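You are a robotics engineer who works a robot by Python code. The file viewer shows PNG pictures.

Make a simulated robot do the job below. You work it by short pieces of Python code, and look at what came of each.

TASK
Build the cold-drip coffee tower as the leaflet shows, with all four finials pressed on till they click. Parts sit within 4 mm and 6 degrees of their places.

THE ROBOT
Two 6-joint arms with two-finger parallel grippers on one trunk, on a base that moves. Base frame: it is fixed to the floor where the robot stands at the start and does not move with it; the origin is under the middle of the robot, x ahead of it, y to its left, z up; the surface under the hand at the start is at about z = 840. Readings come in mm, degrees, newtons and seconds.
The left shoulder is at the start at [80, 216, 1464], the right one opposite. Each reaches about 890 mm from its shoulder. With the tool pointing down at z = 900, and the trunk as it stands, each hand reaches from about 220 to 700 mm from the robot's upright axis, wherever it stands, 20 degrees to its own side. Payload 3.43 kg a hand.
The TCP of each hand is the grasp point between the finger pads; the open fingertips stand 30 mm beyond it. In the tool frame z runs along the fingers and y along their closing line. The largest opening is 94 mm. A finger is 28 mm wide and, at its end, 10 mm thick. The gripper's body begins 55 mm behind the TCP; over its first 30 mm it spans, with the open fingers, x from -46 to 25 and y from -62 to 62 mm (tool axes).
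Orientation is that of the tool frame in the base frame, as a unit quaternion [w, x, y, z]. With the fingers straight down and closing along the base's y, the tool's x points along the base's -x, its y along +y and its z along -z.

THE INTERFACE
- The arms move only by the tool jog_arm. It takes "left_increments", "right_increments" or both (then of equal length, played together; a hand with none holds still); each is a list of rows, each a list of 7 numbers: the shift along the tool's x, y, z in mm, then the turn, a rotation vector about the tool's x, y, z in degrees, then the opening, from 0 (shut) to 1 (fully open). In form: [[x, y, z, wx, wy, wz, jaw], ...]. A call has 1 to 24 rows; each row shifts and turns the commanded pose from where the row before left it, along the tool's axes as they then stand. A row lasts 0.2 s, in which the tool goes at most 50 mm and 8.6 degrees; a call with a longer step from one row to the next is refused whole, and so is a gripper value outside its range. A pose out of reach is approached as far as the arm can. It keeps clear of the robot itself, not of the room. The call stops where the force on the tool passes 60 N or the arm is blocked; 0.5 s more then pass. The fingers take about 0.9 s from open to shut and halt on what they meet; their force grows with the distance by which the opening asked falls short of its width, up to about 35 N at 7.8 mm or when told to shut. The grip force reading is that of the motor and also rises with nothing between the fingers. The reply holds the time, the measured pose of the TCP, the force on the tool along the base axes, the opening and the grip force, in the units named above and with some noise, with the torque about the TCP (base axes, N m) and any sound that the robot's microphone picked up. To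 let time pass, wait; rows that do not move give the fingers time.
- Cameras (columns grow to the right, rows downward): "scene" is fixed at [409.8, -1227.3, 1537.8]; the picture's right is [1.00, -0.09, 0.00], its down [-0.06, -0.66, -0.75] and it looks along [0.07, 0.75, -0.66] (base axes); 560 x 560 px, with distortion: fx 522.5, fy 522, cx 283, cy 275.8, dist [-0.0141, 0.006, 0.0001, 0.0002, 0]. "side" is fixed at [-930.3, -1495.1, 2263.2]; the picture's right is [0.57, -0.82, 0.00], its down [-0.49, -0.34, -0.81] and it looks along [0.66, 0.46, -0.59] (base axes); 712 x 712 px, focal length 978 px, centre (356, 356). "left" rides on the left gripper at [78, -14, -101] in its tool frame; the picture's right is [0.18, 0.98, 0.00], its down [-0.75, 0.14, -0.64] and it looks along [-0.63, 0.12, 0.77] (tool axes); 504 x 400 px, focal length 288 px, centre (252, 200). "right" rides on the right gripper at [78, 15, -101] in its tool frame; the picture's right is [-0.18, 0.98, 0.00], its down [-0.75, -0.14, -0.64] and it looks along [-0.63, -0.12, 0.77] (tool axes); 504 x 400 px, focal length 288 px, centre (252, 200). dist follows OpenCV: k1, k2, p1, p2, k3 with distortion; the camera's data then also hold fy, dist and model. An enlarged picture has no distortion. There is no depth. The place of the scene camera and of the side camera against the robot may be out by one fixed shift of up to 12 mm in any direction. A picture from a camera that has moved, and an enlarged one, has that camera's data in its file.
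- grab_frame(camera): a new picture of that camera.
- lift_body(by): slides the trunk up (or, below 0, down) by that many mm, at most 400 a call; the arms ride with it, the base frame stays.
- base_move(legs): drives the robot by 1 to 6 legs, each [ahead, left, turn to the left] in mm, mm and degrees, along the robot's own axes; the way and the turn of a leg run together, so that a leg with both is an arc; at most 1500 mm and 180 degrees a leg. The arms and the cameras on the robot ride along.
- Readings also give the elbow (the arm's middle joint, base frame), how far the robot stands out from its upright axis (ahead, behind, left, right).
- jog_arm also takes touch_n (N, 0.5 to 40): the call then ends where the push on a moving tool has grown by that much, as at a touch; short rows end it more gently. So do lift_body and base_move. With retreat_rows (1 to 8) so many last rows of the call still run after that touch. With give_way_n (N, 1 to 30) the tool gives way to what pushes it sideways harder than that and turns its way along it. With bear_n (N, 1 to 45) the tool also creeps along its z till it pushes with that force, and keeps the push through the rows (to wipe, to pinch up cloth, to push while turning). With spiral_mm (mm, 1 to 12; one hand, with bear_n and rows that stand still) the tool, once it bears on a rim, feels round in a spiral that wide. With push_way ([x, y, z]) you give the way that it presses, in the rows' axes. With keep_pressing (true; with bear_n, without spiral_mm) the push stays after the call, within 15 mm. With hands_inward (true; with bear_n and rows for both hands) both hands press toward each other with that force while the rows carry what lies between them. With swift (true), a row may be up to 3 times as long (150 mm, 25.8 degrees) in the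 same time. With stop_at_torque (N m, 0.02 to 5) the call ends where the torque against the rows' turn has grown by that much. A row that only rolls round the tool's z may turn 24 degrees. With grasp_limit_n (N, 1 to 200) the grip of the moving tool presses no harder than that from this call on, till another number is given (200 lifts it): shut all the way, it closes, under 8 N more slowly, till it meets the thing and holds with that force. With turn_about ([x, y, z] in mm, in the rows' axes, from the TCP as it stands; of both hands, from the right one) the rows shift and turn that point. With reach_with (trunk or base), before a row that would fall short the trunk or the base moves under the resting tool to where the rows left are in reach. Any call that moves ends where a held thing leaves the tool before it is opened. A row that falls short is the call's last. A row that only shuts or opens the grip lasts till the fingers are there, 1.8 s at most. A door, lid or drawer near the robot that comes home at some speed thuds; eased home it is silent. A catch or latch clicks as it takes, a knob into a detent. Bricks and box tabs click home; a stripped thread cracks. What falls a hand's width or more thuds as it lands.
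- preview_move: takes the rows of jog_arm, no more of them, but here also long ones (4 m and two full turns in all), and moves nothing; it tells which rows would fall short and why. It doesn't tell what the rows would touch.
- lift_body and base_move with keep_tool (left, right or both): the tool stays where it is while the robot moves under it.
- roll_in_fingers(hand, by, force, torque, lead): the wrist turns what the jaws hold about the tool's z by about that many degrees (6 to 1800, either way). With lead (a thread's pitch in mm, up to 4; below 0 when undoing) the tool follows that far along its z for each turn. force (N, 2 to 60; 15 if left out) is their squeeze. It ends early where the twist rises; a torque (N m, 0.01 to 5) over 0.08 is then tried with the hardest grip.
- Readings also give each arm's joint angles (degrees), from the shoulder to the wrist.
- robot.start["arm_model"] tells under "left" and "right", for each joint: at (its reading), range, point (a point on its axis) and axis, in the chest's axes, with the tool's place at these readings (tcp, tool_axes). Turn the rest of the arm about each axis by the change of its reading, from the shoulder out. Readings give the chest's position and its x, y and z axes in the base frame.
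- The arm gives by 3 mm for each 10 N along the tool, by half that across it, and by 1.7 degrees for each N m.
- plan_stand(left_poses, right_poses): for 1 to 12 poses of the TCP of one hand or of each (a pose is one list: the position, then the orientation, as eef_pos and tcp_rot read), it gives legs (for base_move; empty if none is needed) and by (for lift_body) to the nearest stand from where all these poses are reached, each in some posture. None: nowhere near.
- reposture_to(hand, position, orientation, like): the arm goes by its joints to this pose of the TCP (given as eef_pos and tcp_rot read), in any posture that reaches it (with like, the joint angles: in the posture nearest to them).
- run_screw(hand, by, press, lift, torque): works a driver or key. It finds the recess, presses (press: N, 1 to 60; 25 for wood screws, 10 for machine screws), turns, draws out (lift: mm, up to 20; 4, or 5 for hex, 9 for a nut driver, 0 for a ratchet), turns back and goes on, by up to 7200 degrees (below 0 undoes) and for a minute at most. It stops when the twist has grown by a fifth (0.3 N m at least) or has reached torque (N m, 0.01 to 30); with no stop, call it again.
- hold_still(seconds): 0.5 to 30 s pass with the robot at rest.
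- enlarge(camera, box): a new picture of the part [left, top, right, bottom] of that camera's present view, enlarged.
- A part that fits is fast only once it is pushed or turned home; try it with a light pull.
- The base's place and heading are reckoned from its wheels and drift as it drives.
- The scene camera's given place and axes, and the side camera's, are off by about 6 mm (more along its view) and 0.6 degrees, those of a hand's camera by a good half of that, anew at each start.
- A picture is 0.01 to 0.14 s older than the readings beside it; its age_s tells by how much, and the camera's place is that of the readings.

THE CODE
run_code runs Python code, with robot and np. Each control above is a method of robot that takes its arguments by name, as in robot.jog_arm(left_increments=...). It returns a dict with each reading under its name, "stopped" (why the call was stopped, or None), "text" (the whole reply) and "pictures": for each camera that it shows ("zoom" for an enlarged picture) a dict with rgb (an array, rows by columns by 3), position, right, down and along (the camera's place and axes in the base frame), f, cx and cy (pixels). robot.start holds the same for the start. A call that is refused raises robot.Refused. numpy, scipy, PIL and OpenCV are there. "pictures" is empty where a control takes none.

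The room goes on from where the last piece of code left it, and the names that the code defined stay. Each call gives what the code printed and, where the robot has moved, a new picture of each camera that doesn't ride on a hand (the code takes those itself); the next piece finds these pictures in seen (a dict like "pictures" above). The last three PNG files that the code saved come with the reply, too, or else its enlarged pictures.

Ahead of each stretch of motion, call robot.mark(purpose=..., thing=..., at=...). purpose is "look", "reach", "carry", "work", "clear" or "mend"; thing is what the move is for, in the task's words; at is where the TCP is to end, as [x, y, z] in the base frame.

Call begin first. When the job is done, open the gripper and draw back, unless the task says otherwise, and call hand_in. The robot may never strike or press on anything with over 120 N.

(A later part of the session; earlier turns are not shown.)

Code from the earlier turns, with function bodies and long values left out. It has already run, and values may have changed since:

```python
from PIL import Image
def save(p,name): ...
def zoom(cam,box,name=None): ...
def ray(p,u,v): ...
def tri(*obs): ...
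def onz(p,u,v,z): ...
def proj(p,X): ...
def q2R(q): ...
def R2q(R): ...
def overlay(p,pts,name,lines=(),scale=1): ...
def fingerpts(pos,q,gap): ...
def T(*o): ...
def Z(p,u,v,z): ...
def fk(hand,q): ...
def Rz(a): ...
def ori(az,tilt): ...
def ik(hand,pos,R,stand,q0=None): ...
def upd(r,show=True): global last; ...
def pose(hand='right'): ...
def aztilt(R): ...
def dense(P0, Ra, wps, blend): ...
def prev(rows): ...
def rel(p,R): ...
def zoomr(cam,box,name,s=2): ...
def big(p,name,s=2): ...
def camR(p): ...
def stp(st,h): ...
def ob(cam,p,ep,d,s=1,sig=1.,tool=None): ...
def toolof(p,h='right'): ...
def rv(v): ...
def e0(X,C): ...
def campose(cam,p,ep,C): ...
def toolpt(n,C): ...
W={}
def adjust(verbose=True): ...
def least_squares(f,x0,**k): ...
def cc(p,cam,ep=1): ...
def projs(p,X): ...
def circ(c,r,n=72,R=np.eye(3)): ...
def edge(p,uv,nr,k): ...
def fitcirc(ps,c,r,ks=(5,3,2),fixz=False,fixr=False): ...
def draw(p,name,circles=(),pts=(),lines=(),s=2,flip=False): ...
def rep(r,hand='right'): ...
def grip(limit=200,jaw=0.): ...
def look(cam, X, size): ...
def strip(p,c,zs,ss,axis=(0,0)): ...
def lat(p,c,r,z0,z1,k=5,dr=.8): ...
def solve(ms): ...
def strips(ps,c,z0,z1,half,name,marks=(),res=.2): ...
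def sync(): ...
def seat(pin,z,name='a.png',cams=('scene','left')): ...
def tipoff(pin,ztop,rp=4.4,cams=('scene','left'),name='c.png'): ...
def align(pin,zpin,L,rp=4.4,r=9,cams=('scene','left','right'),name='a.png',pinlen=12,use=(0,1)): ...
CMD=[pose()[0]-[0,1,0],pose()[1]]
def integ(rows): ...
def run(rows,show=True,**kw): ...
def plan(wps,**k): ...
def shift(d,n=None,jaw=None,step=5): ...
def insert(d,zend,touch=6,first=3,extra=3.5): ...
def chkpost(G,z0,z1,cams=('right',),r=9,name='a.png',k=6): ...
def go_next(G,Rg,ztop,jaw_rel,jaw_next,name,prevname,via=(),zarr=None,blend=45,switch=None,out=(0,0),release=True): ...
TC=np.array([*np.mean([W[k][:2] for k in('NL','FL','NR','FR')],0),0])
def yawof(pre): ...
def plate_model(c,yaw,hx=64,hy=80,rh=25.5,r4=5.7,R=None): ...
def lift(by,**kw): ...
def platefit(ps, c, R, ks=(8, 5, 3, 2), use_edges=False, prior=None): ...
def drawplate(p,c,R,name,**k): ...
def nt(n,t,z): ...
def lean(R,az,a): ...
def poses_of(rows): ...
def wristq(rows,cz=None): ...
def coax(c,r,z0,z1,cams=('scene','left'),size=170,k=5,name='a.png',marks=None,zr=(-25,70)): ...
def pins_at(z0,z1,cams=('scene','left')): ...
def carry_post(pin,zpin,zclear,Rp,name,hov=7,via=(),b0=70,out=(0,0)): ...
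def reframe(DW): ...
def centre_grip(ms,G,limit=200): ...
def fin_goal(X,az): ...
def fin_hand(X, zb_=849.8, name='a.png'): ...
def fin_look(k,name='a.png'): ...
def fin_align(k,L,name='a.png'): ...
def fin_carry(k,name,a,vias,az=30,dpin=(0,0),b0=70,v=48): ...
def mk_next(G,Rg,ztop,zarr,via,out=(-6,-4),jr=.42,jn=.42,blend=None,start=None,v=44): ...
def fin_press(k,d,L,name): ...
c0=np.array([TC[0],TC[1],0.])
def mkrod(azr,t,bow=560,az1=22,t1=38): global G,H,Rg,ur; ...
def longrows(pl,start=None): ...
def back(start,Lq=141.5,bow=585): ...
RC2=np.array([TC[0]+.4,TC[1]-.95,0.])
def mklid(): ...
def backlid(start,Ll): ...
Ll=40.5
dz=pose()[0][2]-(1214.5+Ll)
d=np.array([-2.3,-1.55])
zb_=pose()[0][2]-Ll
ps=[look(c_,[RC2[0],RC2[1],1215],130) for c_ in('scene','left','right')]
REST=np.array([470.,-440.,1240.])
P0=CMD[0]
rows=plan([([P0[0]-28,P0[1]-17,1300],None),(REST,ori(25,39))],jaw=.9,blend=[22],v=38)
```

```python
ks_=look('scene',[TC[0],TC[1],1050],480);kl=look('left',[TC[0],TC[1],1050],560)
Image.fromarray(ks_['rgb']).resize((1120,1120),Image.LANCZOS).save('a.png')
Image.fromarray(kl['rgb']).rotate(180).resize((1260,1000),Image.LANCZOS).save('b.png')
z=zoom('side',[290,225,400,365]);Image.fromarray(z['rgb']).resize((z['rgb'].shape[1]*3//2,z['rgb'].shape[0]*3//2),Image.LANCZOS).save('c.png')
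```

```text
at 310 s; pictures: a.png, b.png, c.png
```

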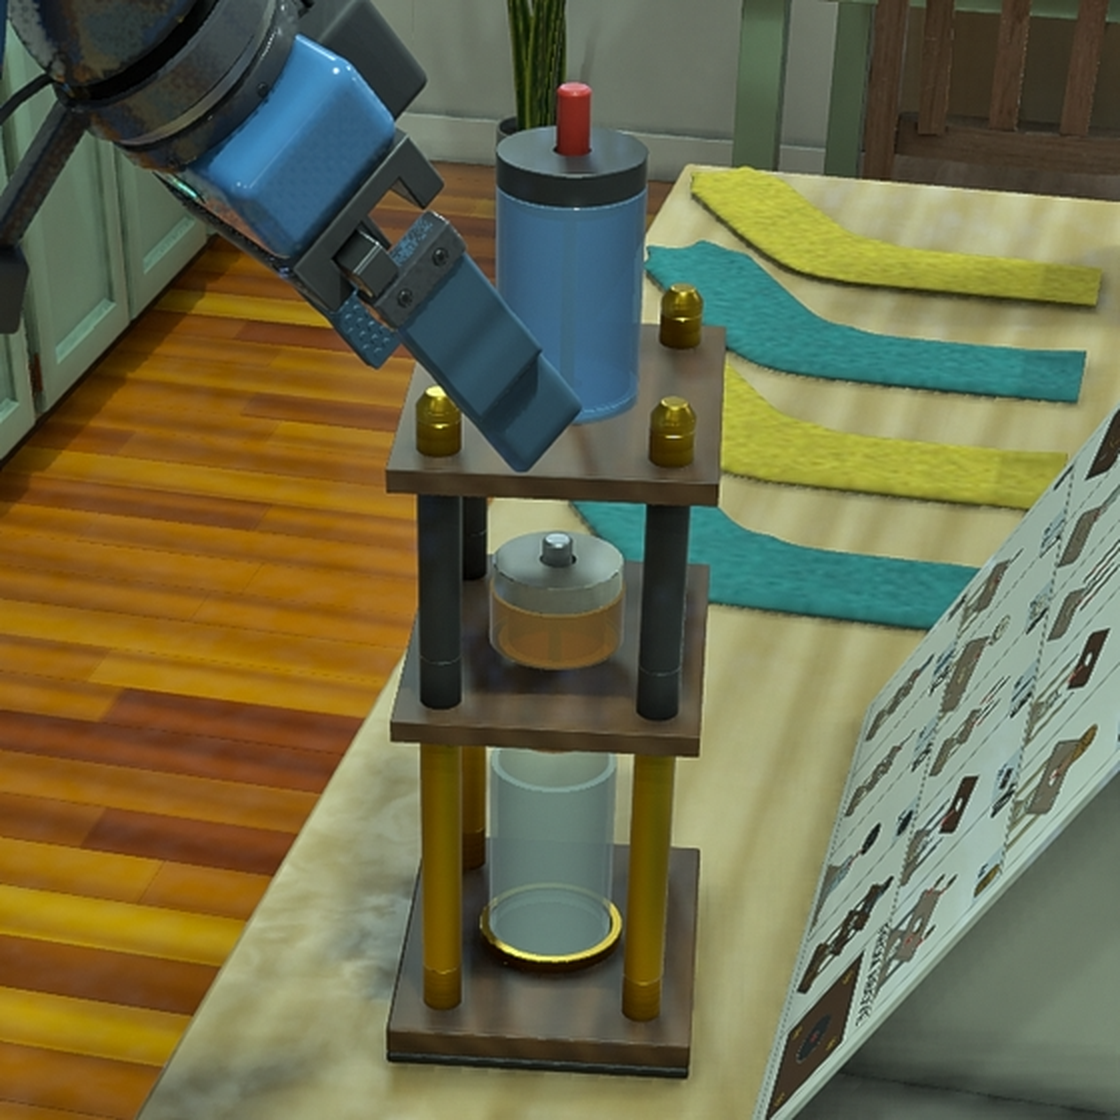

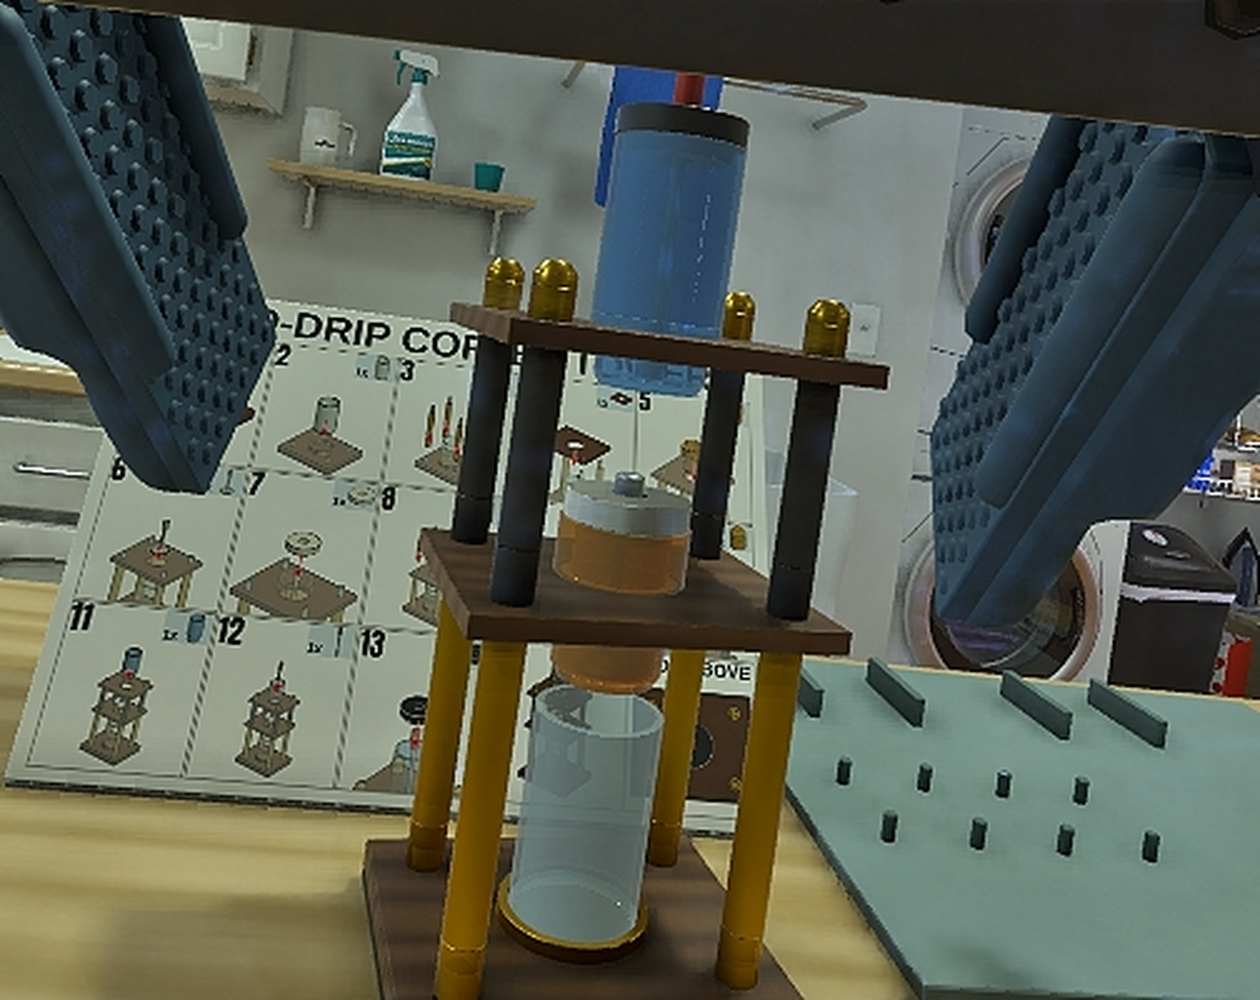

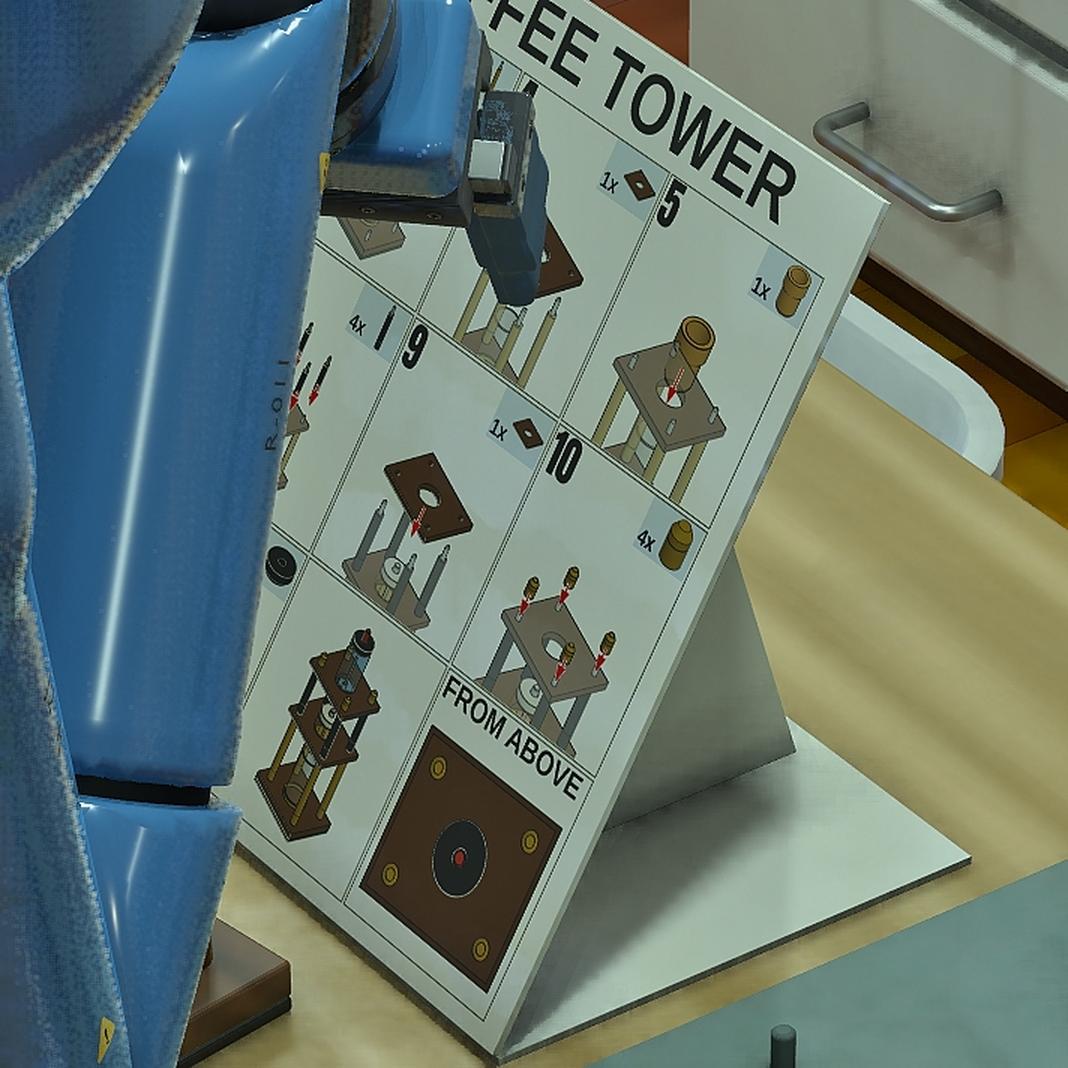

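```python
for nm,r_,dr,a,b in(('carafe',27,4,900,940),('basket',29,3,1022,1038),('disc',28.5,3,1044,1052),('reservoir',29.5,.6,1170,1200),('lid',29.4,.6,1212,1219),('handle',6.5,.4,1228,1238)):
    ps=[look(c_,[TC[0],TC[1],(a+b)/2],130) for c_ in('scene','left')]
    print(nm,[np.round(lat(p,c0,r_,a,b,k=5,dr=dr)[::2],2) for p in ps])
ims=[]
for k in('FL','NL','FR','NR'):
    pin=W[k];strips([look('left',[pin[0],pin[1],1135],90)],pin,1105,1160,16,'t.png',[(9,1125.6,1142.6)],res=.11);ims.append(np.array(Image.open('t.png')))
Image.fromarray(np.concatenate(ims,1)).save('a.png')
ps=[look(c_,[TC[0],TC[1],1050],480) for c_ in('scene','left')];strips(ps,c0,840,1260,90,'b.png',[(29.5,1125.6,1221.6)],res=.4)
```

```text
carafe [array([-1.5, 29.9]), array([-0.55, 29.1 ])]
basket [array([-1.05, 29.4 ]), array([-0.55, 29.5 ])]
disc [array([-2.3, 29.3]), array([-0.35, 28.1 ])]
reservoir [array([ 0.3, 29.5]), array([ 0.8, 29.4])]
lid [array([-0.1, 29.3]), array([ 0.2, 29.5])]
handle [array([0.05, 6.5 ]), array([1.05, 6.5 ])]
at 310 s; pictures: t.png, a.png, b.png
```

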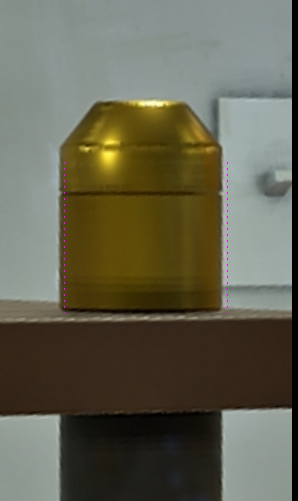

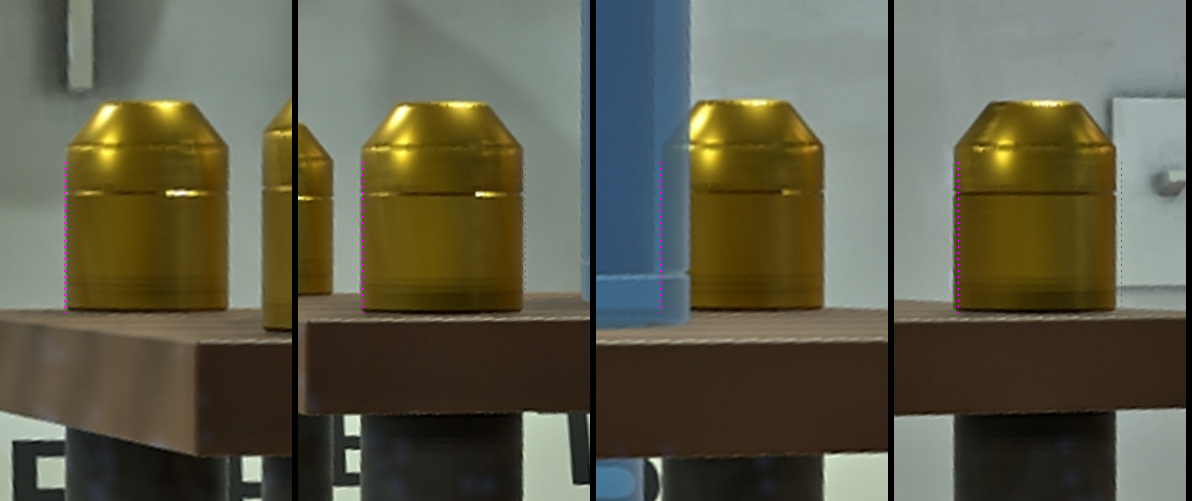

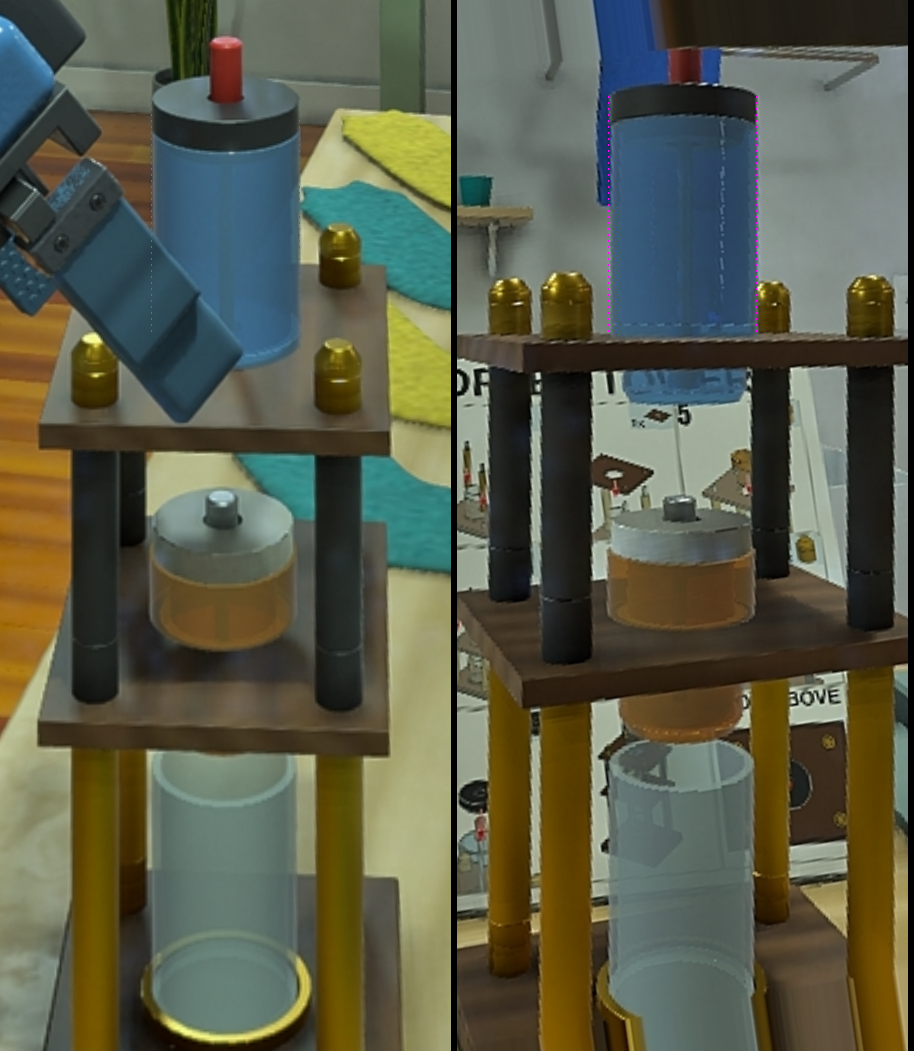

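Request:
hand_in()

```text
Handed in.
```

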